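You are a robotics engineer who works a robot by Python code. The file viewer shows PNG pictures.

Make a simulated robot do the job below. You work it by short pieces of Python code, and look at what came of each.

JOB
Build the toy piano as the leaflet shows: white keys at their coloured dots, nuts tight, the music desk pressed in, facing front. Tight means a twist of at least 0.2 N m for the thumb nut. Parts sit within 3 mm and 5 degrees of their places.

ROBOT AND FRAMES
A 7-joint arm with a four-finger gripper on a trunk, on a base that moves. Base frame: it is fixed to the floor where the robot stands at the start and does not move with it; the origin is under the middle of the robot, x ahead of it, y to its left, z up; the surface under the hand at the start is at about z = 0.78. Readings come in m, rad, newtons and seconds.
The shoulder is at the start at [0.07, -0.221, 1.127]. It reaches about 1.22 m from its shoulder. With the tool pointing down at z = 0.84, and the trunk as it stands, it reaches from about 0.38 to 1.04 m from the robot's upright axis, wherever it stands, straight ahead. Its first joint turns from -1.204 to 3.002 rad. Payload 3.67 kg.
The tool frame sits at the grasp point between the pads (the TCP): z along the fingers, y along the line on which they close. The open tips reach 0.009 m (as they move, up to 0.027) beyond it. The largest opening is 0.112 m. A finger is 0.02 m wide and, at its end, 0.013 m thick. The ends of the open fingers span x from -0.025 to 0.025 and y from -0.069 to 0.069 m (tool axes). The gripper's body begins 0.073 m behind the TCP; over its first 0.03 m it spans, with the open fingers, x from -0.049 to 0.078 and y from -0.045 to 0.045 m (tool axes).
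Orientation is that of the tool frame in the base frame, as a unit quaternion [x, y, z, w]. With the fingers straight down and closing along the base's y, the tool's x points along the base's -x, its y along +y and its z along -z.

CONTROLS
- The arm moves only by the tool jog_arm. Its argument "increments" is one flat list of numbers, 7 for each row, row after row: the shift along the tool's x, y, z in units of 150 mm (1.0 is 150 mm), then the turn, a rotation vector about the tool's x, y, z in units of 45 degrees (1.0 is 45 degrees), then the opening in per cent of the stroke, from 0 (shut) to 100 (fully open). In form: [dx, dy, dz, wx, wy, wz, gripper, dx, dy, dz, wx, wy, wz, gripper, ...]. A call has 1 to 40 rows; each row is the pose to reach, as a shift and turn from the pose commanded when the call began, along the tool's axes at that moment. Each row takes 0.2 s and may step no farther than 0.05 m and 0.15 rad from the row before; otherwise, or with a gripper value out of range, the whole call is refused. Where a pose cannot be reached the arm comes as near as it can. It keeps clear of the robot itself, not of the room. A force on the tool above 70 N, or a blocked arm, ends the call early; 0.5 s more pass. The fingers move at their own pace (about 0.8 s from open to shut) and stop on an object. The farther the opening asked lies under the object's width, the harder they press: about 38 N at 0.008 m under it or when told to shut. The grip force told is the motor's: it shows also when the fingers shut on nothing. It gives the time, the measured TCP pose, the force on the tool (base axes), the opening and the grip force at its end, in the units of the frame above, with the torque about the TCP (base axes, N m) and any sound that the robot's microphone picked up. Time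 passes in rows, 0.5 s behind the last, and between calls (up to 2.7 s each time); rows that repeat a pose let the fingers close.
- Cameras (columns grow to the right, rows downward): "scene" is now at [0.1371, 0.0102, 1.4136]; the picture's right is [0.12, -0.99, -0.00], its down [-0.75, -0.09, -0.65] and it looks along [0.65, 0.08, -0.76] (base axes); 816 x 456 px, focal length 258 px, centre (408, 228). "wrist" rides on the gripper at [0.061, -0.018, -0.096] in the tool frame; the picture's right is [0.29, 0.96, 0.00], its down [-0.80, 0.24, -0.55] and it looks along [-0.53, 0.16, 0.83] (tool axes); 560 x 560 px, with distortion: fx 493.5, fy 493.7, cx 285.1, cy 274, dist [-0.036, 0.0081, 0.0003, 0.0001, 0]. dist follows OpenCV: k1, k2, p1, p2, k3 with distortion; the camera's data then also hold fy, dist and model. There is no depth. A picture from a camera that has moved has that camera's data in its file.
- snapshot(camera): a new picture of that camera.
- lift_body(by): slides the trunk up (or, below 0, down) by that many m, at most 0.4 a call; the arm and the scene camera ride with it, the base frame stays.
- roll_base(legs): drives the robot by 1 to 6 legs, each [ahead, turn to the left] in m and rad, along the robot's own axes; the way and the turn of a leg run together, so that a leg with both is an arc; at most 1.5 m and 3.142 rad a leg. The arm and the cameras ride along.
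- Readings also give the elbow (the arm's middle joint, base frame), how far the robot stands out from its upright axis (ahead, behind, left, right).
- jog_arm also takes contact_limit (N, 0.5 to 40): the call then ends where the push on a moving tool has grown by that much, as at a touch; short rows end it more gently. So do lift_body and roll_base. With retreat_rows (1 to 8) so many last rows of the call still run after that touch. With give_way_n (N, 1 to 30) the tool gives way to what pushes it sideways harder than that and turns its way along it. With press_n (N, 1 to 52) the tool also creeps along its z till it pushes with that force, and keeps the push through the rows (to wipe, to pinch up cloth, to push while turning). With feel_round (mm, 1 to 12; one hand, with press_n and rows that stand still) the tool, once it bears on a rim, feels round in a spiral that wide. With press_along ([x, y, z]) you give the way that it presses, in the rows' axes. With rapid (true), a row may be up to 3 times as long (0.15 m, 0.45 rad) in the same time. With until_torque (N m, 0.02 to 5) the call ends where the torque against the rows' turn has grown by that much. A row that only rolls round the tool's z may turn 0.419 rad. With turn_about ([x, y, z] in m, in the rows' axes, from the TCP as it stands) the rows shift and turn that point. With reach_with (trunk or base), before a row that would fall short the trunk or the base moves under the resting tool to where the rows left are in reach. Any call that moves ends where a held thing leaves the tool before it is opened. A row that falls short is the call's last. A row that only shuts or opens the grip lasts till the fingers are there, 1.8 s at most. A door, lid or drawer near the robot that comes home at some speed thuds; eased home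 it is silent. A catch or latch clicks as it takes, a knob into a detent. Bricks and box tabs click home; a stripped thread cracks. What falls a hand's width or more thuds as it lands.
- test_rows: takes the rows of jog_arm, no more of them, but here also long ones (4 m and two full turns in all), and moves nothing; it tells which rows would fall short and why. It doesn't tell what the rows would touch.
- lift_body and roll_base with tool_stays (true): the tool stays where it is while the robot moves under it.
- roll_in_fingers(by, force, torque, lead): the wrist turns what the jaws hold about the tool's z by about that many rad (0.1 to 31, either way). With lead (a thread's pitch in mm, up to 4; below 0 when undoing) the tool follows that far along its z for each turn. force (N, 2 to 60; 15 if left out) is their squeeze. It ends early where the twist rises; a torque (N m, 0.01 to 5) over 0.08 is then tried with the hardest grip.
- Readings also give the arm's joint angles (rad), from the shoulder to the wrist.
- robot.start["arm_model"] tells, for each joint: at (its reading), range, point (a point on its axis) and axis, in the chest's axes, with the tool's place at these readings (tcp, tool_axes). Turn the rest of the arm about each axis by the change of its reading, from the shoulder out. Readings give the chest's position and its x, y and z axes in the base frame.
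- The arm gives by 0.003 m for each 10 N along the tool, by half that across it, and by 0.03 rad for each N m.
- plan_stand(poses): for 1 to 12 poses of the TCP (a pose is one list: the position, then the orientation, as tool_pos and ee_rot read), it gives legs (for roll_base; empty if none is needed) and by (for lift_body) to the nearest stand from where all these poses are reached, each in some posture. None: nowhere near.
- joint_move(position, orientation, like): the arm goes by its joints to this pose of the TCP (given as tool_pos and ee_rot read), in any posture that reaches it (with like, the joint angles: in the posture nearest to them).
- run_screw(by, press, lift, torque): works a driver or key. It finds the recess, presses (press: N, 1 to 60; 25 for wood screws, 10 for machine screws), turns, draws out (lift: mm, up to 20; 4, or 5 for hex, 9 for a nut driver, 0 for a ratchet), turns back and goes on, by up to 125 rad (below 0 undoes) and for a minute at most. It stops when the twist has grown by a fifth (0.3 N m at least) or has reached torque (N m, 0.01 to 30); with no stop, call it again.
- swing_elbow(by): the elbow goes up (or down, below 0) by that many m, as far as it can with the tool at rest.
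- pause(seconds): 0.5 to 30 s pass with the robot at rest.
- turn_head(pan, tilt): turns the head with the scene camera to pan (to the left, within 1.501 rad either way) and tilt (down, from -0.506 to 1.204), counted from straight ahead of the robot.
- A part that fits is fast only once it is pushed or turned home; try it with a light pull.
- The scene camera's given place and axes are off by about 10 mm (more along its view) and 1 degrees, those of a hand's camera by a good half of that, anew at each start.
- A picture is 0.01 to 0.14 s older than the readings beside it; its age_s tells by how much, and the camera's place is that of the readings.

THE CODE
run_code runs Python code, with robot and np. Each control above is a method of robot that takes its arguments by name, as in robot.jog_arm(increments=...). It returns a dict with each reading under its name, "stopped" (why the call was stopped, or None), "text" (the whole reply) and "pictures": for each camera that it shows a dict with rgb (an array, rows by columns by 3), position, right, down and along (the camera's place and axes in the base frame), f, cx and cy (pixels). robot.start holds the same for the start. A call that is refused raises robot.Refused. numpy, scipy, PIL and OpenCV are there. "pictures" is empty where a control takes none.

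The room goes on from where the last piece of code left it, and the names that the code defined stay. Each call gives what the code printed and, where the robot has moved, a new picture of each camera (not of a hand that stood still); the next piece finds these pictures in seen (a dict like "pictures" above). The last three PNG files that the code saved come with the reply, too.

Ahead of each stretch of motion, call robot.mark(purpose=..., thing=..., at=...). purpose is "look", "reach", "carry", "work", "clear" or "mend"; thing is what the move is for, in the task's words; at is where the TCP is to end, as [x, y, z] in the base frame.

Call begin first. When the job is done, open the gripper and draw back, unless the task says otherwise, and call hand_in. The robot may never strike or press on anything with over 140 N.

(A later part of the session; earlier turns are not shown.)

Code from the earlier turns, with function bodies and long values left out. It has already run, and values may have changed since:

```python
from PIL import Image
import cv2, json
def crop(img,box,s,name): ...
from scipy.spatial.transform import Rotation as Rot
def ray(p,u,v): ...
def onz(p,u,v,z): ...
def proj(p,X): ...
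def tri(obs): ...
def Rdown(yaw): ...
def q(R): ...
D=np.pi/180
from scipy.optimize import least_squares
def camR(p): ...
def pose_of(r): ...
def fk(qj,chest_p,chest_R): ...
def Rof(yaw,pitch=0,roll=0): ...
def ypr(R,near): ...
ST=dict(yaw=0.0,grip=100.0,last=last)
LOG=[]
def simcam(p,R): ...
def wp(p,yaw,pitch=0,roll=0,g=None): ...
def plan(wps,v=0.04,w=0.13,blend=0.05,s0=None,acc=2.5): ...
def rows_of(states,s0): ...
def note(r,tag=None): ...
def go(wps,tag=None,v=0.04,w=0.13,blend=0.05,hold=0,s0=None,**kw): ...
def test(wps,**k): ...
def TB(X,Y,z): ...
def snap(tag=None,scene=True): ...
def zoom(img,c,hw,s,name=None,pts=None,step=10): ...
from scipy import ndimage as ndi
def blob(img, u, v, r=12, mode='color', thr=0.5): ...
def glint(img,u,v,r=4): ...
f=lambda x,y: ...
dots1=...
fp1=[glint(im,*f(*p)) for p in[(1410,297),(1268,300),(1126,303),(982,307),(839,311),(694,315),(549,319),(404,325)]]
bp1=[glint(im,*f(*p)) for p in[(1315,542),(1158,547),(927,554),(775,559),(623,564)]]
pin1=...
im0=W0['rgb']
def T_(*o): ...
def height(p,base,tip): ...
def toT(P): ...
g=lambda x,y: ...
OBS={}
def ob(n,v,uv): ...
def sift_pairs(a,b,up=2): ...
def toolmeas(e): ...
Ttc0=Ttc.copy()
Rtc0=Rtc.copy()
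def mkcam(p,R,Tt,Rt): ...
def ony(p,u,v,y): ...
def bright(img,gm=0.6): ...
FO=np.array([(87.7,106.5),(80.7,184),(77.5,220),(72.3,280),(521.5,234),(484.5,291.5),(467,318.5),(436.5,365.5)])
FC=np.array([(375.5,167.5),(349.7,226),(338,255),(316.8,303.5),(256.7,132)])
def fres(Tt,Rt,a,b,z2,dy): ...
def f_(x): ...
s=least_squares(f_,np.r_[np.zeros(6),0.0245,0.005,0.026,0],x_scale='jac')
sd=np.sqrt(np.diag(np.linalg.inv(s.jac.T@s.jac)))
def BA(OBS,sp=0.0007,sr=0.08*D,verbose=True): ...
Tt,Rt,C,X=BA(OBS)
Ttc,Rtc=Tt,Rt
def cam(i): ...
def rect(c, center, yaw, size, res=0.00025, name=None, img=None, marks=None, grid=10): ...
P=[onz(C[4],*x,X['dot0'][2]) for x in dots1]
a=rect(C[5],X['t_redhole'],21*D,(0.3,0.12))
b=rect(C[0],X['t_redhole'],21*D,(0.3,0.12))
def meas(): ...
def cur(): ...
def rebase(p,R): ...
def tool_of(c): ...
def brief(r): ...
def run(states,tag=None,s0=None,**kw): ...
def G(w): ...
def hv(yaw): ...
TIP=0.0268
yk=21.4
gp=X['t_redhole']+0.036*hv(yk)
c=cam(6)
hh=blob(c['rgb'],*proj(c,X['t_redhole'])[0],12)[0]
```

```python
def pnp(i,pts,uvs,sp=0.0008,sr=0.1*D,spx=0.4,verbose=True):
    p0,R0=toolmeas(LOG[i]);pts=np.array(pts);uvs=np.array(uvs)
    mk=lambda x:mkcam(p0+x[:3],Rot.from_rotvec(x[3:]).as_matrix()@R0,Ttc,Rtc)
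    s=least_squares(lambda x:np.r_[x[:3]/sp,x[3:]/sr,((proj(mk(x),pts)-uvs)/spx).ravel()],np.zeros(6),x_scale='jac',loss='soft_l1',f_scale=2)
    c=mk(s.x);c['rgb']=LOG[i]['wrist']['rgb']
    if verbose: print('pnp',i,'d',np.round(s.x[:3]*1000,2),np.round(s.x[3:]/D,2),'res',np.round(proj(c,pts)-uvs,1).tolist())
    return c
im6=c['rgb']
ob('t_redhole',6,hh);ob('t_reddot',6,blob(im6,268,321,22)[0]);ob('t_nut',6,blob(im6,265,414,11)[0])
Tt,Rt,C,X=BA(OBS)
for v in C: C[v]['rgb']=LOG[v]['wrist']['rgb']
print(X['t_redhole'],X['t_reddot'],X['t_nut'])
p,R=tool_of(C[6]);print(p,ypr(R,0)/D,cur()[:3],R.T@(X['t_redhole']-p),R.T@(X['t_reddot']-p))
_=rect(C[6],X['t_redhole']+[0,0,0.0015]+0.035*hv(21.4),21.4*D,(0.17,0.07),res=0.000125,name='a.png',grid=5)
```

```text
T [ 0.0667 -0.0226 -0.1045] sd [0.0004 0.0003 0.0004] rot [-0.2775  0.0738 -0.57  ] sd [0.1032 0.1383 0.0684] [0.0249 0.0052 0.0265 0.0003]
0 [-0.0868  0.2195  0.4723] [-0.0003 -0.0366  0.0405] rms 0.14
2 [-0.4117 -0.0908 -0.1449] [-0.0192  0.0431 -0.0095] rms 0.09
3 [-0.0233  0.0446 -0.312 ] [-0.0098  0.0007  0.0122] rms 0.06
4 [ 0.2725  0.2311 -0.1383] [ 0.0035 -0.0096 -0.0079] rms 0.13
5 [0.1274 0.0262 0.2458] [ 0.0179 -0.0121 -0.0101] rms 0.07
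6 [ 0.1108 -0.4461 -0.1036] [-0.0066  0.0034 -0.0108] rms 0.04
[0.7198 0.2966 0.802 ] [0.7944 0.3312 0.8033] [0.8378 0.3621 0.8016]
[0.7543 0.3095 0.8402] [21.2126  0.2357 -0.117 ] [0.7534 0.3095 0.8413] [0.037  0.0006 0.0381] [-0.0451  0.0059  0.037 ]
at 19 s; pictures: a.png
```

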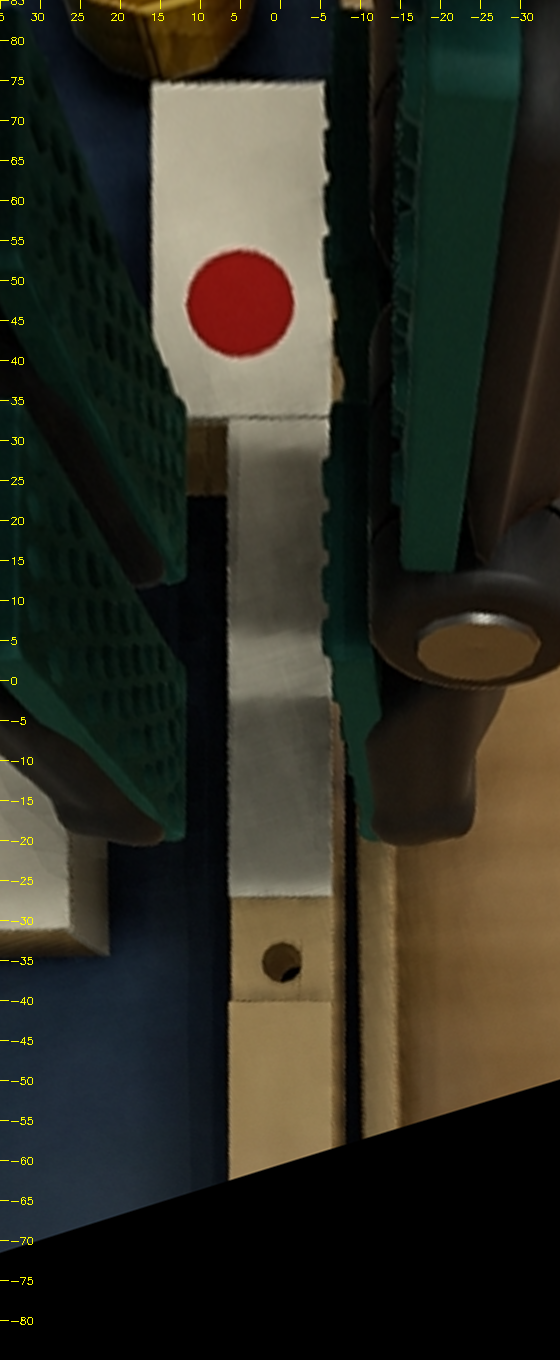

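```python
Ttc,Rtc=Tt,Rt;tc=mkcam(np.zeros(3),np.eye(3),Ttc,Rtc)
rebase(*tool_of(C[6]))
gp=X['t_redhole']+0.036*hv(yk);gp[2]=0.8034-0.005+TIP
def grip(w,n=2):
    s=cur();s[6]=G(w);return run([s]*n)
st=plan([wp(gp,yk)],v=0.015);s=st[-1].copy();s[6]=G(0.007)
r=run(np.vstack([st,st[-1:],[s],[s]]));e=snap('red_grip')
i=len(LOG)-1
_=rect(dict(tc,rgb=e['wrist']['rgb']),np.array([0,0,TIP-0.005]),0,(0.17,0.07),res=0.000125,name='a.png',grid=5)
```

```text
t=21.0 pos=[0.7542 0.3094 0.8257] ypr=[21.79  0.23 -0.04] meas-cmd=[ 0.9 -0.4  0.5][ 0.39  0.23 -0.04] F=[-1.1, 2.9, 2.5] M=[0.15, -0.14, 0.22] w=0.0133 gf=22.7 q=[1.874, 0.536, 0.997, 1.74, 1.777, 1.126, -1.92] elb=[0.7316, -0.1266, 1.2445] chz=1.1267 stop=None
   > mean force: [-0.34, 0.86, 0.75]
snap 7 red_grip
at 21 s; pictures: scene, wrist, a.png
```

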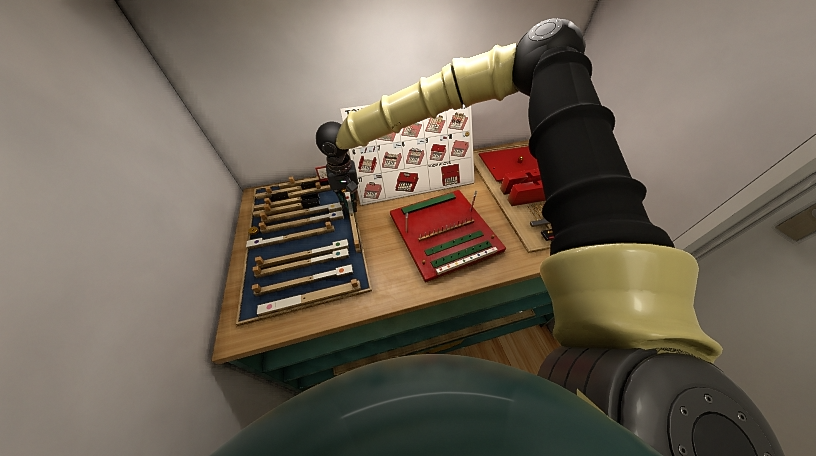

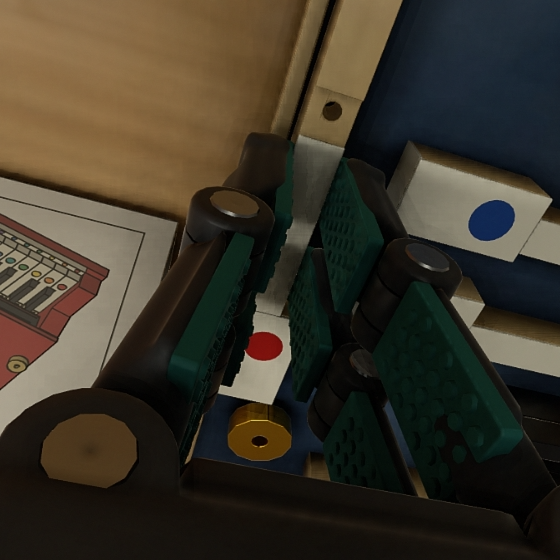

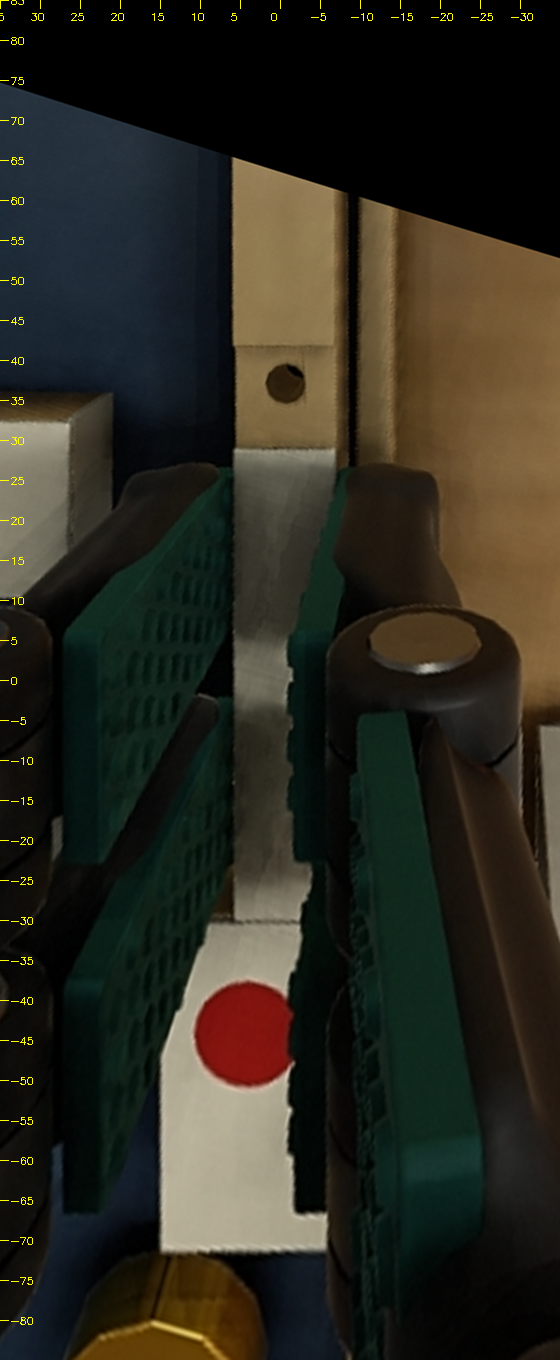

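```python
robot.mark(purpose="carry",thing="red white key",at=[0.62,0.055,0.85])
c4=C[4]
zd=X['dot0'][2];P=np.array([onz(c4,*x,zd) for x in dots1]);print(zd,P)
dv=P[0]-P[-1];PY=np.arctan2(dv[1],dv[0])/D-90;print('piano yaw',PY)
def toP(Pw,O,yaw): return Rot.from_euler('z',-yaw*D).apply(np.array(Pw)-O)
O_=P.mean(0)*[1,1,0]
print(toP(P,O_,PY))
zb=0.8012
cb=onz(c4,154,270.5,zb);ct=height(c4,cb,(150.5,279));print('rail',toP(cb,O_,PY),ct[2])
cb=onz(c4,483,259,zb);ct2=height(c4,cb,(490.5,267));print('rail',toP(cb,O_,PY),ct2[2])
zr=(ct[2]+ct2[2])/2
for b_,t_ in(((171.8,283.3),pin1[-1]),((453,274),pin1[0]),((279.2,279.8),pin1[7])):
    pb=onz(c4,*b_,zr);print('pin',toP(pb,O_,PY),height(c4,pb,t_)[2])
print(toP([onz(c4,*x,zr+0.02) for x in pin1],O_,PY))
pb=onz(c4,495.2,102.5,0.8042);print(toP(pb,O_,PY),height(c4,pb,fp1[0]))
pb=onz(c4,462.5,187.5,0.8042);print(toP(pb,O_,PY),height(c4,pb,bp1[0]))
print(toP([onz(c4,*x,0.815) for x in fp1],O_,PY));print(toP([onz(c4,*x,0.815) for x in bp1],O_,PY))
print('felt back',toP([onz(c4,*f(503,1178),zb),height(c4,onz(c4,*f(503,1178),zb),f(499,1209))],O_,PY))
sb=onz(C[0],129.5,207.5,zb);print('stud',toP(sb,O_,PY),height(C[0],sb,(101.3,255.5)))
print('studR',toP(onz(c4,*f(378,955),zb),O_,PY))
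print('corners',toP([onz(c4,40,41.8,zb),onz(C[0],69.5,12,zb),onz(C[0],182.5,290,zb)],O_,PY))
```

```text
0.8122511619629906 [[ 0.5466  0.0079  0.8123]
 [ 0.5582 -0.0125  0.8123]
 [ 0.5698 -0.033   0.8123]
 [ 0.5814 -0.0534  0.8123]
 [ 0.593  -0.0738  0.8123]
 [ 0.6046 -0.0942  0.8123]
 [ 0.6162 -0.1146  0.8123]
 [ 0.6278 -0.1351  0.8123]]
piano yaw 29.575485484341712
[[-0.      0.0822  0.8123]
 [-0.      0.0587  0.8123]
 [-0.      0.0352  0.8123]
 [-0.      0.0117  0.8123]
 [-0.     -0.0118  0.8123]
 [ 0.     -0.0352  0.8123]
 [ 0.     -0.0587  0.8123]
 [-0.     -0.0822  0.8123]]
rail [ 0.1134 -0.0933  0.8012] 0.8108497201416096
rail [0.1133 0.0926 0.8012] 0.8113054640108455
pin [ 0.1165 -0.082   0.8111] 0.831425979616614
pin [0.1168 0.0725 0.8111] 0.8313306160988554
pin [ 0.1166 -0.0234  0.8111] 0.8312161877101105
[[ 0.1168  0.0729  0.8311]
 [ 0.1168  0.0587  0.8311]
 [ 0.1167  0.0446  0.8311]
 [ 0.1167  0.0306  0.8311]
 [ 0.1167  0.0168  0.8311]
 [ 0.1167  0.0034  0.8311]
 [ 0.1167 -0.01    0.8311]
 [ 0.1167 -0.0235  0.8311]
 [ 0.1166 -0.037   0.8311]
 [ 0.1167 -0.0503  0.8311]
 [ 0.1167 -0.0637  0.8311]
 [ 0.1167 -0.0822  0.8311]]
[0.0271 0.0829 0.8042] [0.5699 0.0219 0.8132]
[0.0694 0.0731 0.8042] [0.6113 0.0343 0.8139]
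[[ 0.0268  0.082   0.815 ]
 [ 0.0269  0.0585  0.815 ]
 [ 0.0269  0.0352  0.815 ]
 [ 0.0268  0.0116  0.815 ]
 [ 0.0268 -0.0118  0.815 ]
 [ 0.0269 -0.0353  0.815 ]
 [ 0.0268 -0.0587  0.815 ]
 [ 0.0268 -0.0821  0.815 ]]
[[ 0.0689  0.0728  0.815 ]
 [ 0.0689  0.0446  0.815 ]
 [ 0.0688  0.0034  0.815 ]
 [ 0.0688 -0.0235  0.815 ]
 [ 0.0688 -0.0503  0.815 ]]
felt back [[ 0.2284 -0.0938  0.8012]
 [ 0.2285 -0.0933  0.8109]]
stud [0.1605 0.1133 0.8012] [0.6709 0.114  0.8878]
studR [ 0.1612 -0.1123  0.8012]
corners [[-0.0048 -0.1272  0.8012]
 [-0.005   0.1309  0.8012]
 [ 0.2622  0.131   0.8012]]
at 21 s; pictures: none, as the robot has not moved
```

```python
PO=O_+0.1167*hv(PY)
def PW(u,v,z): return PO+u*hv(PY)+v*hv(PY+90)+np.array([0,0,z])
VP=dict(zip(['C','C#','D','D#','E','F','F#','G','G#','A','A#','B','C2'],[0.094-0.0141*(i+.5) for i in range(5)]+[0.0235-0.094/7*(i+.5) for i in range(7)]+[-0.08225]))
VW=[0.08225-0.0235*i for i in range(8)]
print(VP)
yp=PY-180
s=cur()
hov=PW(-0.0365,VP['C'],0.8311+0.009+0.0155+0.0235)
W=[wp(s[:3]+[0,0,0.05],yk),wp(TB(0.78,0.0,0.955),yk-25),wp(np.r_[(hov[:2]+TB(0.78,0,0)[:2])/2,0.965],-85),wp(np.r_[hov[:2],0.95],yp),wp(hov,yp)]
t=test(W,w=0.2)
st=plan(W,w=0.2)
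# clearance of the key ends from the studs and the leaflet
def keyline(s,x0,x1,zb=0.039):
    R=Rof(*s[3:6]);return np.array([s[:3]+R@[x,0,zb] for x in np.linspace(x0,x1,26)])
for s_ in st:
    K=keyline(s_,-0.074,0.177);T=toT(K)
    print(np.round(s_[:3],3),round(s_[3]/D),'stud',np.round(np.linalg.norm(K[:,:2]-PW(0.044,0.113,0)[:2],axis=1).min(),3),'zb',K[0,2].round(3),'maxX',T[:,0].max().round(3),'maxY',T[:,1].max().round(3))
```

```text
{'C': 0.08695, 'C#': 0.07285, 'D': 0.058750000000000004, 'D#': 0.04465, 'E': 0.030550000000000008, 'F': 0.016785714285714286, 'F#': 0.003357142857142857, 'G': -0.010071428571428571, 'G#': -0.0235, 'A': -0.03692857142857143, 'A#': -0.05035714285714286, 'B': -0.06378571428571428, 'C2': -0.08225}
20 every row is in reach
[0.753 0.31  0.834] 21 stud 0.152 zb 0.795 maxX 0.888 maxY 0.02
[0.753 0.309 0.858] 21 stud 0.153 zb 0.819 maxX 0.888 maxY 0.019
[0.747 0.302 0.895] 15 stud 0.162 zb 0.856 maxX 0.879 maxY 0.034
[0.736 0.288 0.93 ] 4 stud 0.17 zb 0.891 maxX 0.861 maxY 0.058
[0.726 0.273 0.95 ] -8 stud 0.165 zb 0.911 maxX 0.841 maxY 0.08
[0.717 0.258 0.957] -19 stud 0.151 zb 0.918 maxX 0.819 maxY 0.098
[0.709 0.242 0.958] -31 stud 0.129 zb 0.919 maxX 0.795 maxY 0.11
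[0.701 0.226 0.96 ] -42 stud 0.103 zb 0.921 maxX 0.769 maxY 0.117
[0.693 0.21  0.961] -54 stud 0.074 zb 0.922 maxX 0.742 maxY 0.118
[0.685 0.193 0.963] -65 stud 0.046 zb 0.924 maxX 0.714 maxY 0.112
[0.677 0.177 0.964] -77 stud 0.021 zb 0.925 maxX 0.719 maxY 0.098
[0.668 0.16  0.964] -88 stud 0.002 zb 0.925 maxX 0.739 maxY 0.077
[0.658 0.14  0.962] -100 stud 0.017 zb 0.923 maxX 0.755 maxY 0.047
[0.648 0.12  0.959] -111 stud 0.024 zb 0.92 maxX 0.767 maxY 0.011
[0.638 0.1   0.956] -122 stud 0.02 zb 0.917 maxX 0.774 maxY -0.03
[0.628 0.08  0.954] -134 stud 0.008 zb 0.915 maxX 0.776 maxY -0.075
[0.618 0.06  0.945] -145 stud 0.014 zb 0.906 maxX 0.771 maxY -0.124
[0.614 0.052 0.91 ] -150 stud 0.026 zb 0.871 maxX 0.767 maxY -0.145
[0.614 0.052 0.887] -150 stud 0.026 zb 0.848 maxX 0.767 maxY -0.145
[0.614 0.052 0.879] -150 stud 0.026 zb 0.84 maxX 0.767 maxY -0.145
at 21 s; pictures: scene, wrist
```

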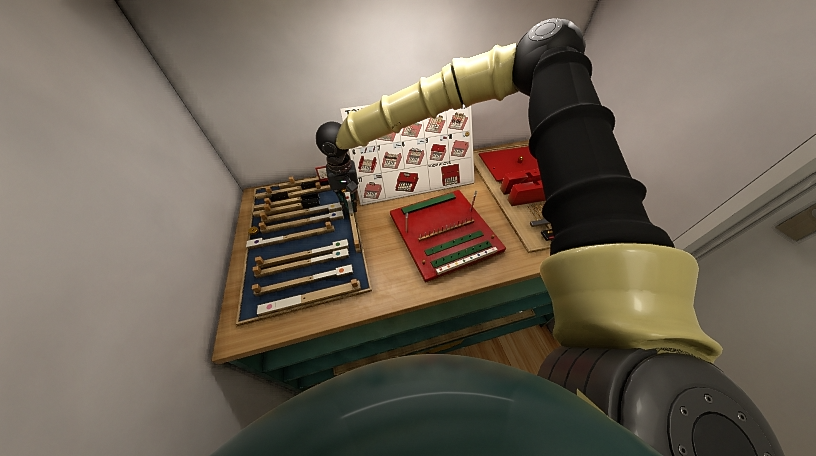

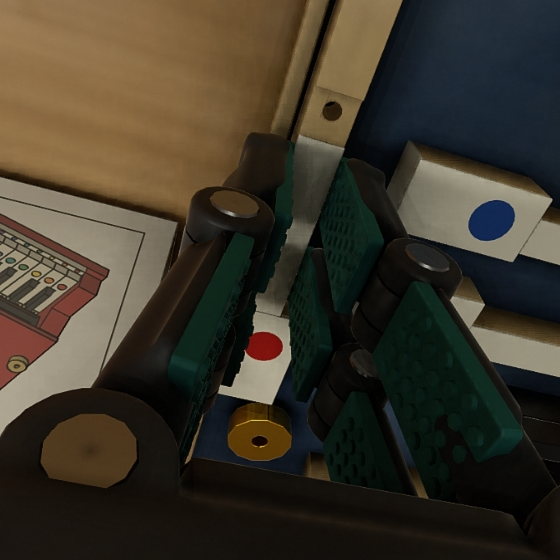

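```python
r=go([wp(cur()[:3]+[0,0,0.04],yk)],v=0.025);e=snap('red_lift')
a=rect(dict(tc,rgb=LOG[7]['wrist']['rgb']),np.array([0,0,0.0237]),0,(0.16,0.05),res=0.000125,grid=5)
b=rect(dict(tc,rgb=e['wrist']['rgb']),np.array([0,0,0.0237]),0,(0.16,0.05),res=0.000125,grid=5)
Image.fromarray(np.hstack([a,b])).save('a.png')
```

```text
t=22.2 pos=[0.7546 0.3091 0.866 ] ypr=[21.43  0.13  0.09] meas-cmd=[ 1.3 -0.7  0.8][0.03 0.13 0.09] F=[0.5, 0.0, -1.1] M=[0.02, -0.02, -0.02] w=0.0133 gf=22.8 q=[1.92, 0.546, 1.018, 1.749, 1.815, 1.168, -1.927] elb=[0.7262, -0.1392, 1.2679] chz=1.1266 stop=None
snap 8 red_lift
at 22 s; pictures: scene, wrist, a.png
```

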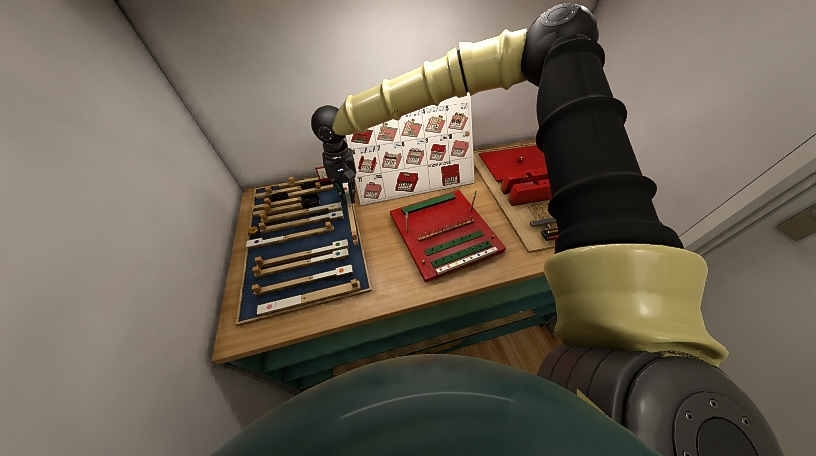

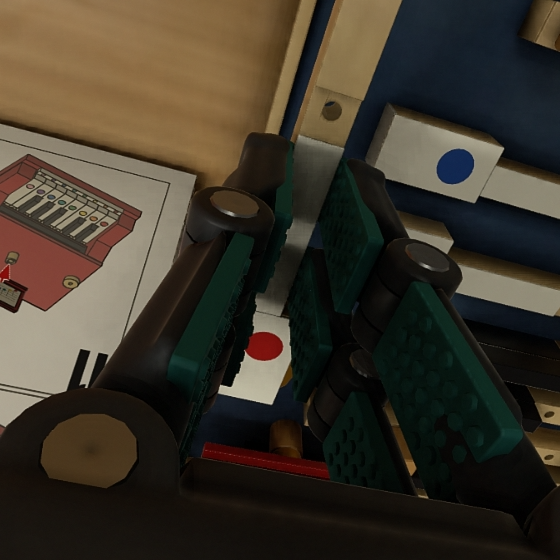

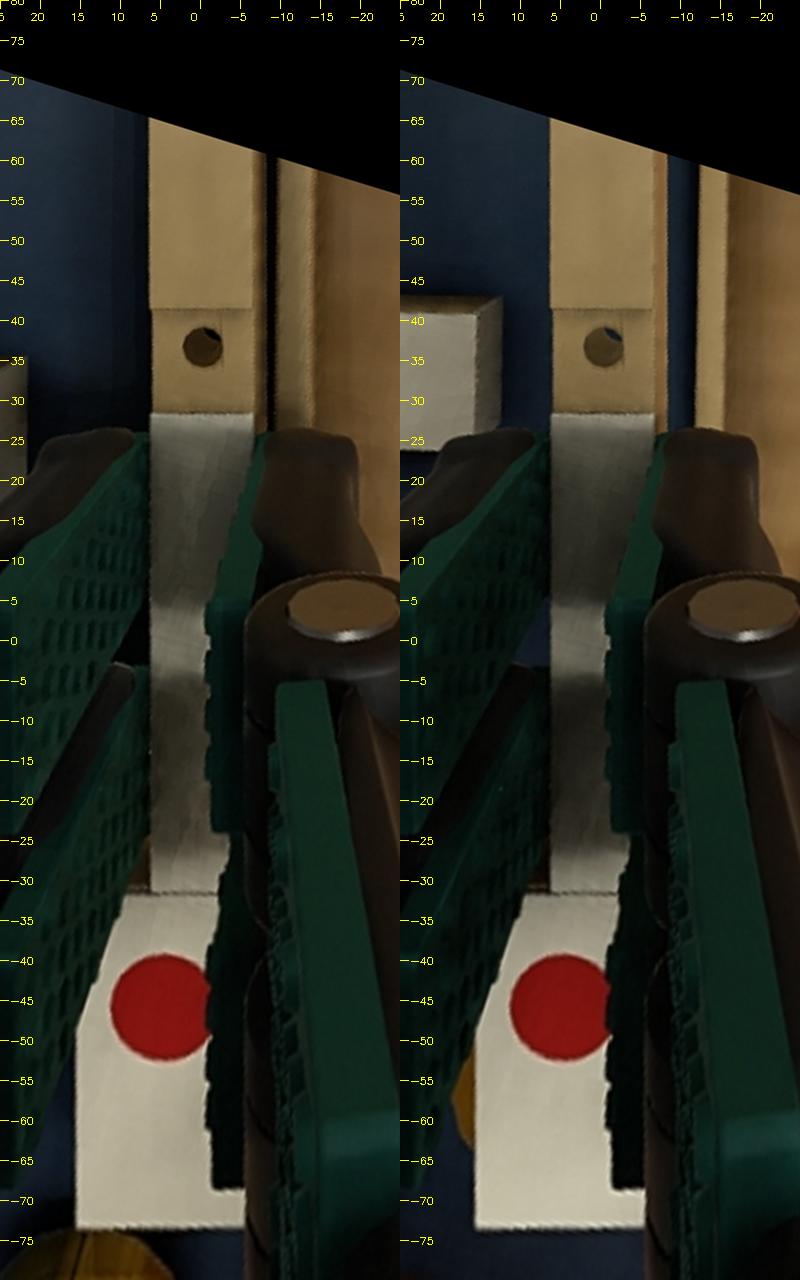

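```python
r=go(W[1:],w=0.14,hold=1);e=snap('red_hov')
c=cam(len(LOG)-1)
MP={}
for k,v in VP.items(): MP['pin'+k]=(0,v,0.8311)
for i,v in enumerate(VW): MP[f'dot{i}']=(-0.1167,v,0.8122);MP[f'fp{i}']=(-0.0899,v,0.8145)
for k in VP:
    if '#' in k: MP['bp'+k]=(-0.0479,VP[k],0.8145)
_=zoom(bright(c['rgb'],0.8),(280,250),(280,250),2.6,'a.png',pts=proj(c,[PW(*x) for x in MP.values()]),step=50)
```

```text
t=27.7 pos=[0.6147 0.0507 0.8778] ypr=[-150.45    0.13   -0.39] meas-cmd=[ 0.7 -0.9 -1.3][-0.03  0.13 -0.39] F=[0.1, 0.0, 0.2] M=[-0.02, 0.02, -0.01] w=0.0133 gf=22.9 q=[2.412, 0.867, 0.503, 2.388, 1.702, 0.965, 1.197] elb=[0.6372, -0.3525, 1.3654] chz=1.1266 stop=None
snap 9 red_hov
at 28 s; pictures: scene, wrist, a.png
```

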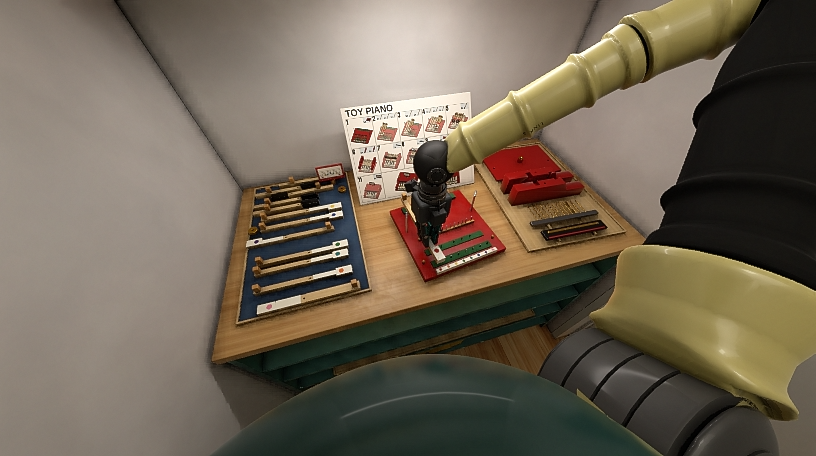

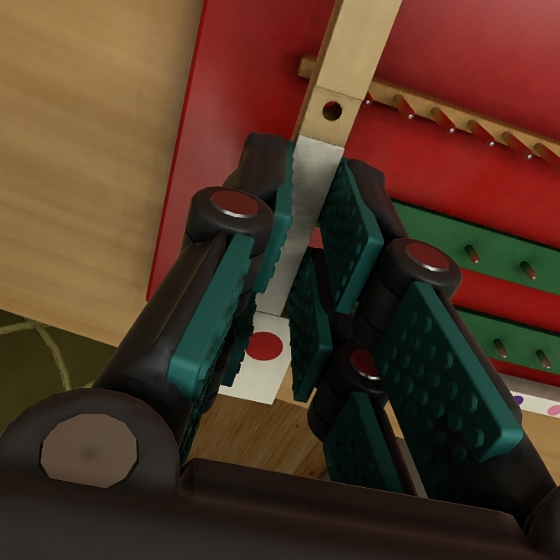

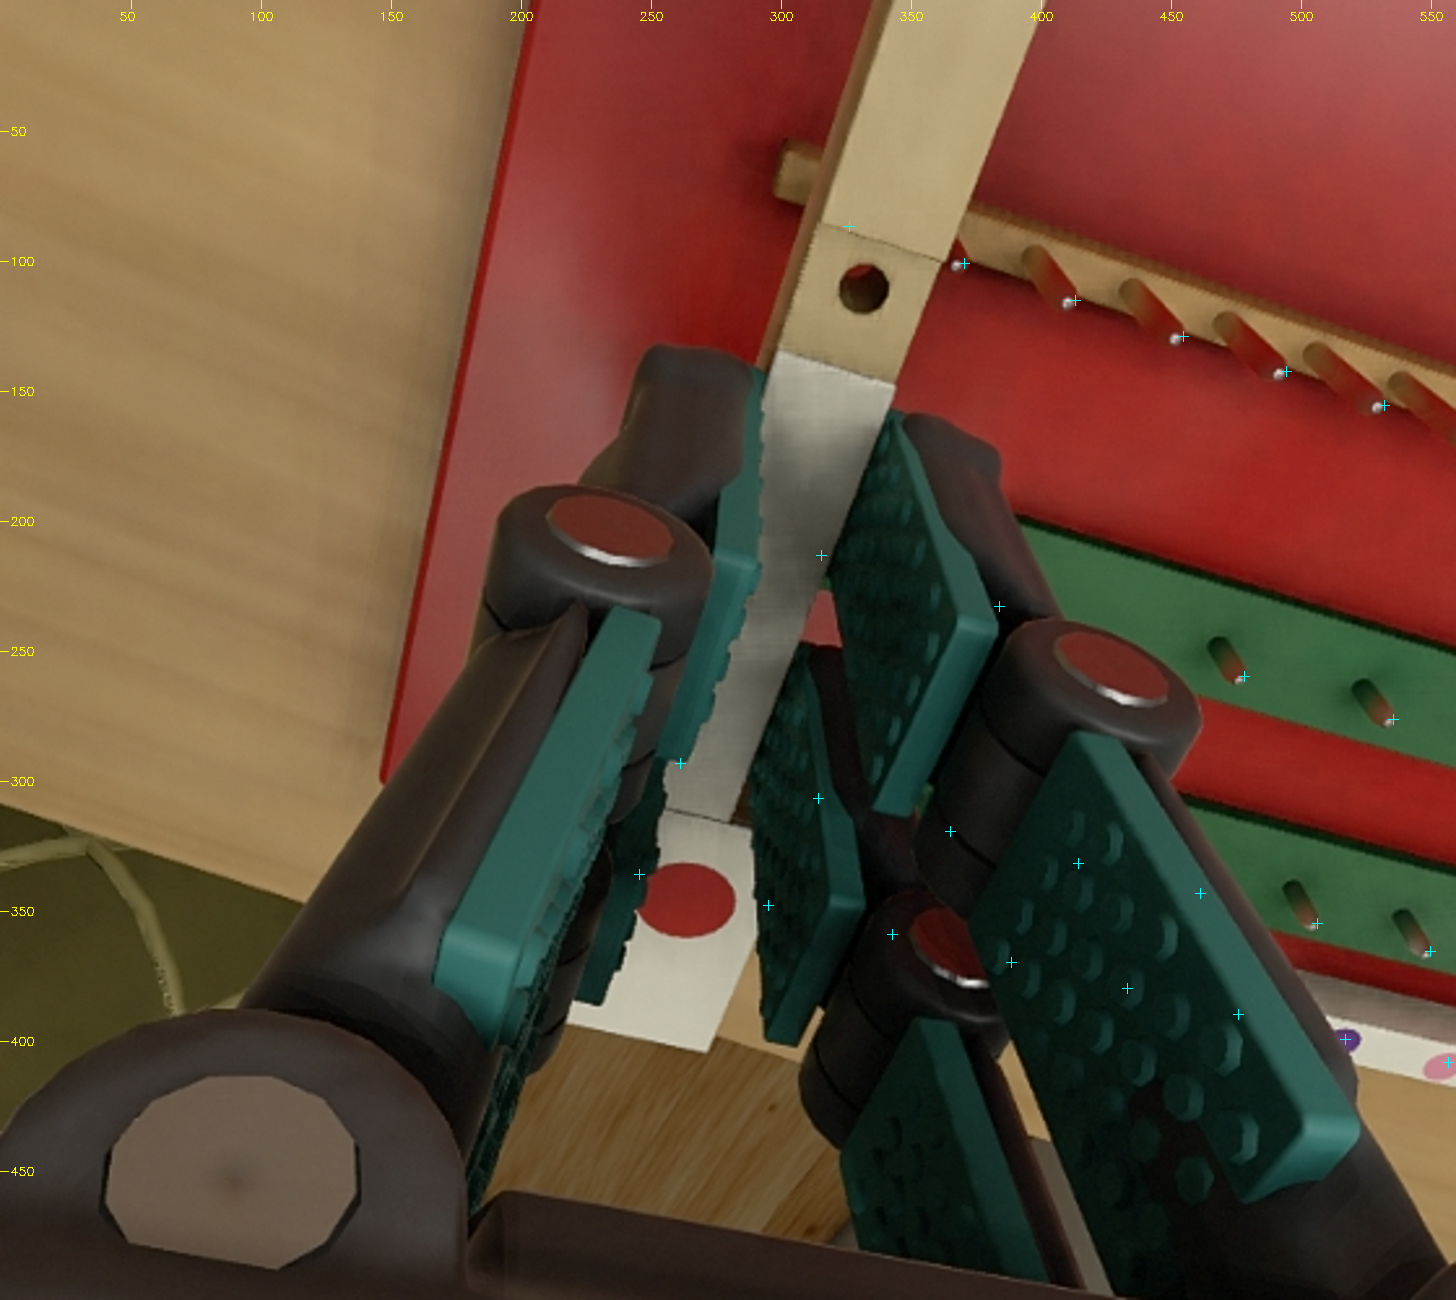

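```python
def peak(img,u,v,r=4):
    u0,v0=int(round(u)),int(round(v))
    if u0<r+3 or v0<r+3 or u0>556-r or v0>556-r: return None,0
    g_=glint(img,u,v,r);P=img[int(round(g_[1]))-4:int(round(g_[1]))+5,int(round(g_[0]))-4:int(round(g_[0]))+5].astype(float).min(2)
    if P.shape!=(9,9): return None,0
    return g_,P[3:6,3:6].max()-np.median(P)
i9=9;im9=c['rgb']
names=['pinC#','pinD','pinD#','pinE','pinF','bpF#','bpG#','fp5','fp6']
for n in names:
    g_,q_=peak(im9,*(proj(c,PW(*MP[n]))[0]+[-2,0.5]),3);print(n,g_,q_,g_-proj(c,PW(*MP[n]))[0]);ob(n,9,g_)
for n,x in zip(list(VP)[1:],pin1): ob('pin'+n,4,x)
for i in range(8): ob(f'dot{i}',4,dots1[i]);ob(f'fp{i}',4,fp1[i])
for n,x in zip(['C#','D#','F#','G#','A#'],bp1): ob('bp'+n,4,x)
ob('basecorner',9,(146,300));ob('basecorner',0,(69.5,12))
Tt,Rt,C,X=BA(OBS)
for v in C: C[v]['rgb']=LOG[v]['wrist']['rgb']
for n in names+['dot0','fp0']: print(n,toP(X[n],PO,PY),MP[n])
```

```text
pinC# [367.5131 101.2231] 165.0 [-2.7727  0.1912]
pinD [409.8726 115.4879] 189.0 [-3.2343  0.2436]
pinD# [451.3596 129.6016] 169.0 [-3.1428  0.5095]
pinE [491.325  142.7967] 170.0 [-3.16    0.2316]
pinF [529.0029 155.8029] 147.0 [-3.1734  0.4536]
bpF# [476.1049 260.9712] 121.0 [-2.1358  1.3256]
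bpG# [533.5347 277.2505] 113.0 [-2.0008  1.1097]
fp5 [504.4513 355.9493] 97.0 [-1.9603  1.4403]
fp6 [548.0053 366.8448] 131.0 [-1.7201  1.5285]
T [ 0.0667 -0.0227 -0.1046] sd [0.0004 0.0003 0.0003] rot [-0.3021  0.0958 -0.577 ] sd [0.0915 0.1249 0.0667] [0.0249 0.0052 0.0266 0.0003]
0 [-0.1441  0.1977  0.5134] [-0.0031 -0.0418  0.031 ] rms 0.14
2 [-0.4174 -0.1484 -0.1396] [-0.0188  0.0413 -0.0173] rms 0.09
3 [-0.0269  0.0543 -0.3779] [-0.0104  0.0027  0.0122] rms 0.06
4 [ 0.0473  0.4808 -0.192 ] [ 0.0095 -0.0043 -0.0187] rms 0.1
5 [0.0908 0.0863 0.2245] [ 0.0199 -0.01   -0.0104] rms 0.07
6 [ 0.0282 -0.36   -0.1357] [-0.0064  0.0048 -0.0103] rms 0.04
9 [ 0.4221 -0.3014  0.1259] [-0.006  -0.0041  0.0186] rms 0.04
pinC# [-0.0001  0.0732  0.8312] (0, 0.07285, 0.8311)
pinD [-0.0001  0.0591  0.8312] (0, 0.058750000000000004, 0.8311)
pinD# [-0.0002  0.045   0.8312] (0, 0.04465, 0.8311)
pinE [-0.0001  0.0309  0.8312] (0, 0.030550000000000008, 0.8311)
pinF [-0.0002  0.0171  0.8312] (0, 0.016785714285714286, 0.8311)
bpF# [-0.0482  0.0037  0.8153] (-0.0479, 0.003357142857142857, 0.8145)
bpG# [-0.0481 -0.0231  0.8153] (-0.0479, -0.0235, 0.8145)
fp5 [-0.0901 -0.0348  0.8155] (-0.0899, -0.03524999999999999, 0.8145)
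fp6 [-0.0901 -0.0583  0.8155] (-0.0899, -0.05875000000000001, 0.8145)
dot0 [-0.1168  0.0825  0.8125] (-0.1167, 0.08225, 0.8122)
fp0 [-0.09    0.0824  0.8151] (-0.0899, 0.08225, 0.8145)
at 28 s; pictures: none, as the robot has not moved
```

```python
Ttc,Rtc=Tt,Rt;tc=mkcam(np.zeros(3),np.eye(3),Ttc,Rtc)
PO=PW(-0.0001,0.0003,0)
for n in MP:
    if n[:2] in('fp','bp'): MP[n]=(MP[n][0],MP[n][1],0.8153)
    if n[:3]=='dot': MP[n]=(MP[n][0],MP[n][1],0.8124)
c=pnp(9,[PW(*MP[n]) for n in names],[OBS[n][9] for n in names])
p,R=tool_of(c);print(p,ypr(R,ST['yaw'])/D,cur())
def darkhole(img,u,v,r=16):
    # centre of a dark round hole in light wood, by an ellipse fit to its edge
    u0,v0=int(round(u)),int(round(v));up=4
    P=cv2.resize(img[v0-r:v0+r+1,u0-r:u0+r+1].astype(np.float32),None,fx=up,fy=up,interpolation=cv2.INTER_CUBIC)
    g_=P[...,1];cx=(r+0.5)*up
    yy,xx=np.mgrid[:g_.shape[0],:g_.shape[1]];rr=np.hypot(xx-cx,yy-cx)/up
    lo=np.percentile(g_[rr<r*0.35],70);hi=np.percentile(g_[(rr>r*0.75)&(rr<r)],60)
    lab,n=ndi.label(g_<(lo+hi)/2);ids=[k for k in range(1,n+1) if (lab==k)[rr<r*0.4].sum()>0]
    k=max(ids,key=lambda k:(lab==k)[rr<r*0.4].sum());m=(lab==k).astype(np.uint8)
    cs=max(cv2.findContours(m,cv2.RETR_EXTERNAL,cv2.CHAIN_APPROX_NONE)[0],key=len);hull=cv2.convexHull(cs)
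    mm=np.zeros_like(m);cv2.fillConvexPoly(mm,hull,1);cs=max(cv2.findContours(mm,cv2.RETR_EXTERNAL,cv2.CHAIN_APPROX_NONE)[0],key=len)
    (ex,ey),(a_,b_),_=cv2.fitEllipse(cs)
    return np.array([(ex+0.5)/up-0.5+u0-r,(ey+0.5)/up-0.5+v0-r]),np.array([a_,b_])/up
hu,ax=darkhole(im9,332,110);H=onz(tc,*hu,0.0252);print(hu,ax,H)
def target(H,v,zhole,dyaw=0):
    # tool state that puts the hole (tool coords H, top of the wood) over pin v at height zhole
    yaw=PY-180+dyaw;R=Rof(yaw*D);return wp(PW(0,v,zhole)-R@H,yaw)
rebase(p,R)
Tg=target(H,VP['C'],0.8111+0.014+0.0005,0.06);print(Tg[:3]-cur()[:3])
up=Tg.copy();up[2]=Tg[2]+0.0235
st=np.vstack([plan([up],v=0.01),plan([Tg],v=0.005,s0=np.r_[up[:6],ST['grip']],acc=1)])
r=run(st,contact_limit=3);e=snap('red_down')
```

```text
pnp 9 d [ 0.45 -0.37  0.09] [ 0.01 -0.02  0.07] res [[-0.3, 0.1], [0.2, 0.1], [0.0, -0.2], [-0.0, 0.1], [-0.0, -0.1], [0.1, -0.1], [0.1, 0.2], [0.1, -0.1], [-0.1, -0.2]]
[0.614  0.0501 0.878 ] [-150.257    -0.0069   -0.367 ] [ 0.614   0.0516  0.8791 -2.6254  0.      0.      6.2444]
[331.8103 110.5989] [19.0203 19.8518] [ 0.0364 -0.0001  0.0252]
[-0.0001  0.0017 -0.0272]
t=29.7 pos=[0.6151 0.052  0.8512] ypr=[-150.2    -0.16    0.28] meas-cmd=[1.1 0.3 0.4][ 0.16 -0.16  0.28] F=[-0.4, 1.0, 0.5] M=[-0.01, 0.02, 0.02] w=0.0133 gf=22.5 q=[2.36, 0.838, 0.49, 2.381, 1.639, 0.93, 1.241] elb=[0.6496, -0.3302, 1.3603] chz=1.1266 stop=None
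snap 10 red_down
at 30 s; pictures: scene, wrist
```

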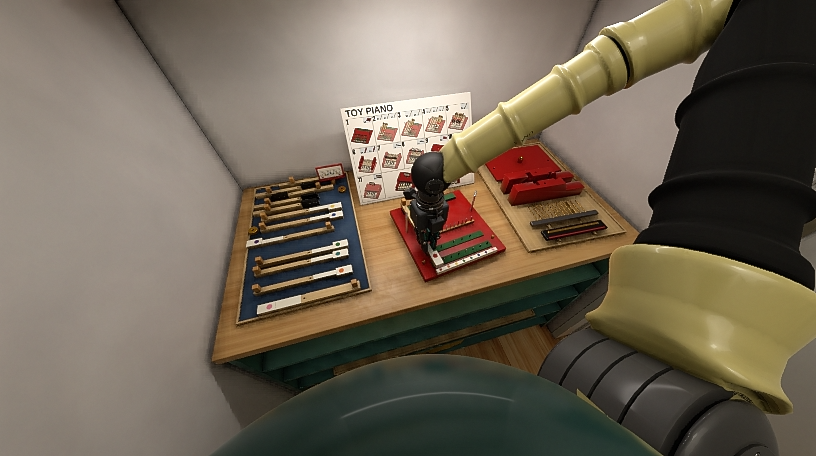

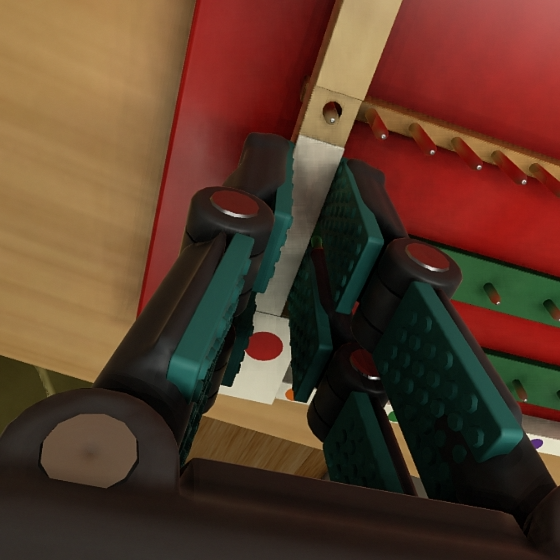

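```python
dd=X['t_reddot']-X['t_redhole'];print(dd@hv(21.4),dd@hv(111.4),dd[2])
KEY=dict(C=0,D=1,E=2,F=3,G=4,A=5,B=6,C2=7)
def dotoff(k): return np.array([-0.082,VW[KEY[k]]-VP[k]])  # key frame: u to the tail, v left
c0=C[0];TK={}
for k,hpx,dpx in(('D',(443.3,91.8),(345,101)),('G',(442.5,155.3),(350.5,165.5)),('F',(436,186.3),(347.5,199.3)),('A',(427,297.5),(350,303)),('E',(425,328),(350.7,331.5))):
    h=onz(c0,*blob(im0,*hpx,4)[0],0.802);d=onz(c0,*blob(im0,*dpx,10)[0],0.8034)
    o=dotoff(k);a=np.arctan2(*(d-h)[1::-1])-np.arctan2(o[1],o[0]);a=(a/D+180)%360-180
    TK[k]=(h,a);print(k,h,toT(h),a,np.linalg.norm((d-h)[:2]))
for k,hpx in(('B',(494.5,250.3)),('C2',(470.7,18.7))):
    h=onz(c0,*blob(im0,*hpx,4)[0],0.802);TK[k]=(h,-69.);print(k,h,toT(h))
_=rect(c0,TB(0.76,0.15,0.802),21*D,(0.56,0.40),res=0.0004,name='a.png',grid=20)
```

```text
0.08209028152033822 0.00497919720013407 0.0013881416524137435
D [0.4877 0.3479 0.802 ] [0.58  0.15  0.802] 112.40986812882596 0.0816149416005376
G [0.5373 0.3721 0.802 ] [0.635  0.1549 0.802 ] 112.70033678177037 0.08165531385870725
F [0.566  0.3803 0.802 ] [0.6647 0.1522 0.802 ] 112.58844741255854 0.08188113787794114
A [0.6836 0.429  0.802 ] [0.7919 0.1555 0.802 ] 112.59645760861144 0.08171694972795013
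E [0.7228 0.4452 0.802 ] [0.8343 0.1566 0.802 ] 112.85927274667029 0.0819741580565119
B [0.6108 0.4677 0.802 ] [0.7378 0.2178 0.802 ]
C2 [0.4319 0.3431 0.802 ] [0.5262 0.1655 0.802 ]
at 30 s; pictures: a.png
```

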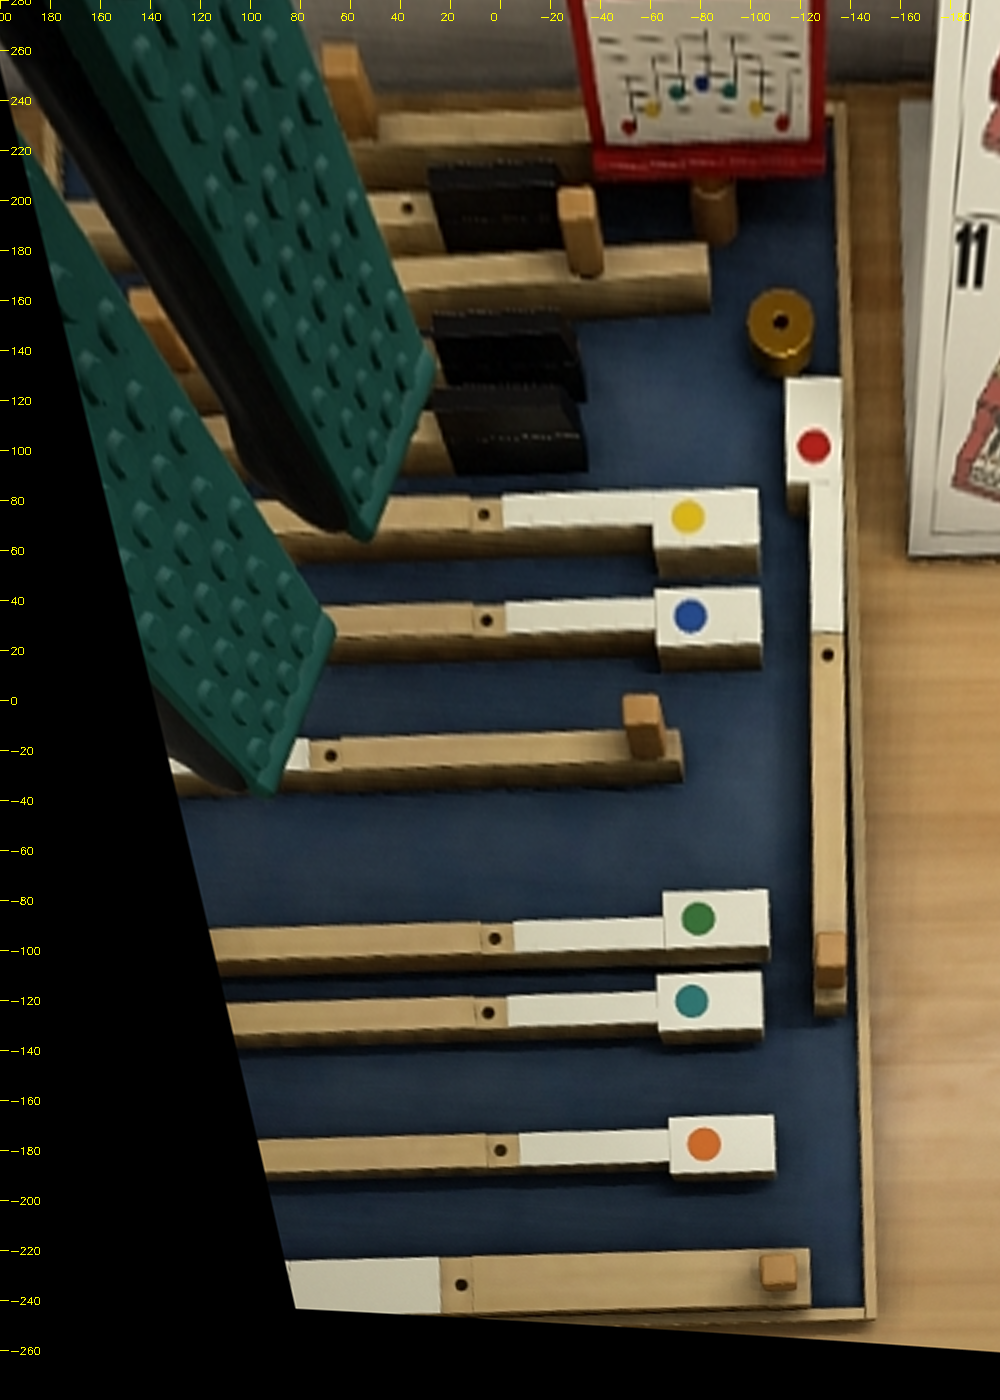

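```python
def release(thing,w=0.020,dz=0.03,tag=None):
    s=cur();s[6]=G(w);up=s.copy();up[2]+=dz
    robot.mark(purpose="clear",thing=thing,at=list(up[:3]))
    r=run(np.vstack([[s],[s],plan([up],v=0.025,s0=s)]));return snap(tag or 'released')
def pre_state(k,w,dz=0.016):
    h,a=TK[k];yaw=a-180;gp=h-0.036*hv(a);gp[2]=0.8034-0.0045+TIP+dz
    return wp(gp,yaw,g=G(w))
def reach(k,thing,w=0.020,zt=0.90):
    P=pre_state(k,w);s=cur();robot.mark(purpose="reach",thing=thing,at=list(P[:3]-[0,0,0.016]))
    A=s.copy();A[2]=max(zt,s[2]+0.01);A[:2]+=(P[:2]-s[:2])*0.1;A[3]+=(P[3]-s[3])*0.1;A[6]=P[6]
    B=P.copy();B[2]=zt
    r=go([A,B,P],w=0.14,blend=[0.04,0.035],hold=1);return snap(k+'_pre')
e=release('red white key')
c=cam(len(LOG)-1)
_=rect(c,PW(-0.04,0.06,0.8265),PY*D,(0.2,0.14),res=0.0002,name='b.png')
e=reach('D','orange white key')
def keyfit(i,k,show=True):
    c=cam(i);img=c['rgb'];h,a=TK[k];o=dotoff(k)
    hp=proj(c,h)[0];hu,ax=darkhole(img,*hp,r=15)
    dp=proj(c,h+o[0]*hv(a)+o[1]*hv(a+90)+[0,0,0.0014])[0]+(hu-hp)*0.7;du,area=blob(img,*dp,24)
    def res(x):
        hh=x[:3];return np.r_[proj(c,hh)[0]-hu,proj(c,hh+o[0]*hv(x[3])+o[1]*hv(x[3]+90)+[0,0,0.0014])[0]-du]
    s=least_squares(res,np.r_[h,a],x_scale=[1e-3,1e-3,1e-3,0.5])
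    print(k,'hole px',hu,ax,'dot',du,area,'->',s.x,'shift',np.round((s.x[:3]-h)*1000,1),round(s.x[3]-a,2))
    if show: rect(c,s.x[:3]+[0,0,0.0014]-0.04*hv(s.x[3]),s.x[3]*D,(0.15,0.08),res=0.00016,name='a.png',grid=5,marks=[s.x[:3]+[0,0,0.0014]+u*hv(s.x[3])+v*hv(s.x[3]+90) for u in(-0.008,-0.068) for v in(-0.0064,0.0064)])
    return c,s.x[:3],s.x[3]
c,h,a=keyfit(len(LOG)-1,'D')
```

```text
t=31.7 pos=[0.6171 0.052  0.8823] ypr=[-150.45   -0.08    0.14] meas-cmd=[3.1 0.3 1.5][-0.09 -0.08  0.14] F=[0.0, 0.6, 0.7] M=[-0.01, -0.01, 0.0] w=0.0197 gf=0.1 q=[2.421, 0.855, 0.503, 2.386, 1.707, 0.969, 1.199] elb=[0.6361, -0.3497, 1.3724] chz=1.1266 stop=None
snap 11 released
t=34.9 pos=[0.5029 0.3141 0.8402] ypr=[-67.67   0.16  -0.03] meas-cmd=[ 1.4 -0.5 -1.5][-0.08  0.16 -0.03] F=[0.6, -0.3, -0.1] M=[-0.01, 0.01, -0.01] w=0.0197 gf=0.1 q=[2.063, 0.311, 0.92, 2.152, 1.752, 0.932, 0.183] elb=[0.6826, -0.0301, 1.3418] chz=1.1264 stop=None
snap 12 D_pre
D hole px [324.6065  97.6059] [26.0168 35.4048] dot [250.3765 317.7935] 1376.5329682079253 -> [  0.4879   0.3466   0.8022 112.5736] shift [ 0.2 -1.3  0.2] 0.16
at 35 s; pictures: scene, wrist, b.png, a.png
```

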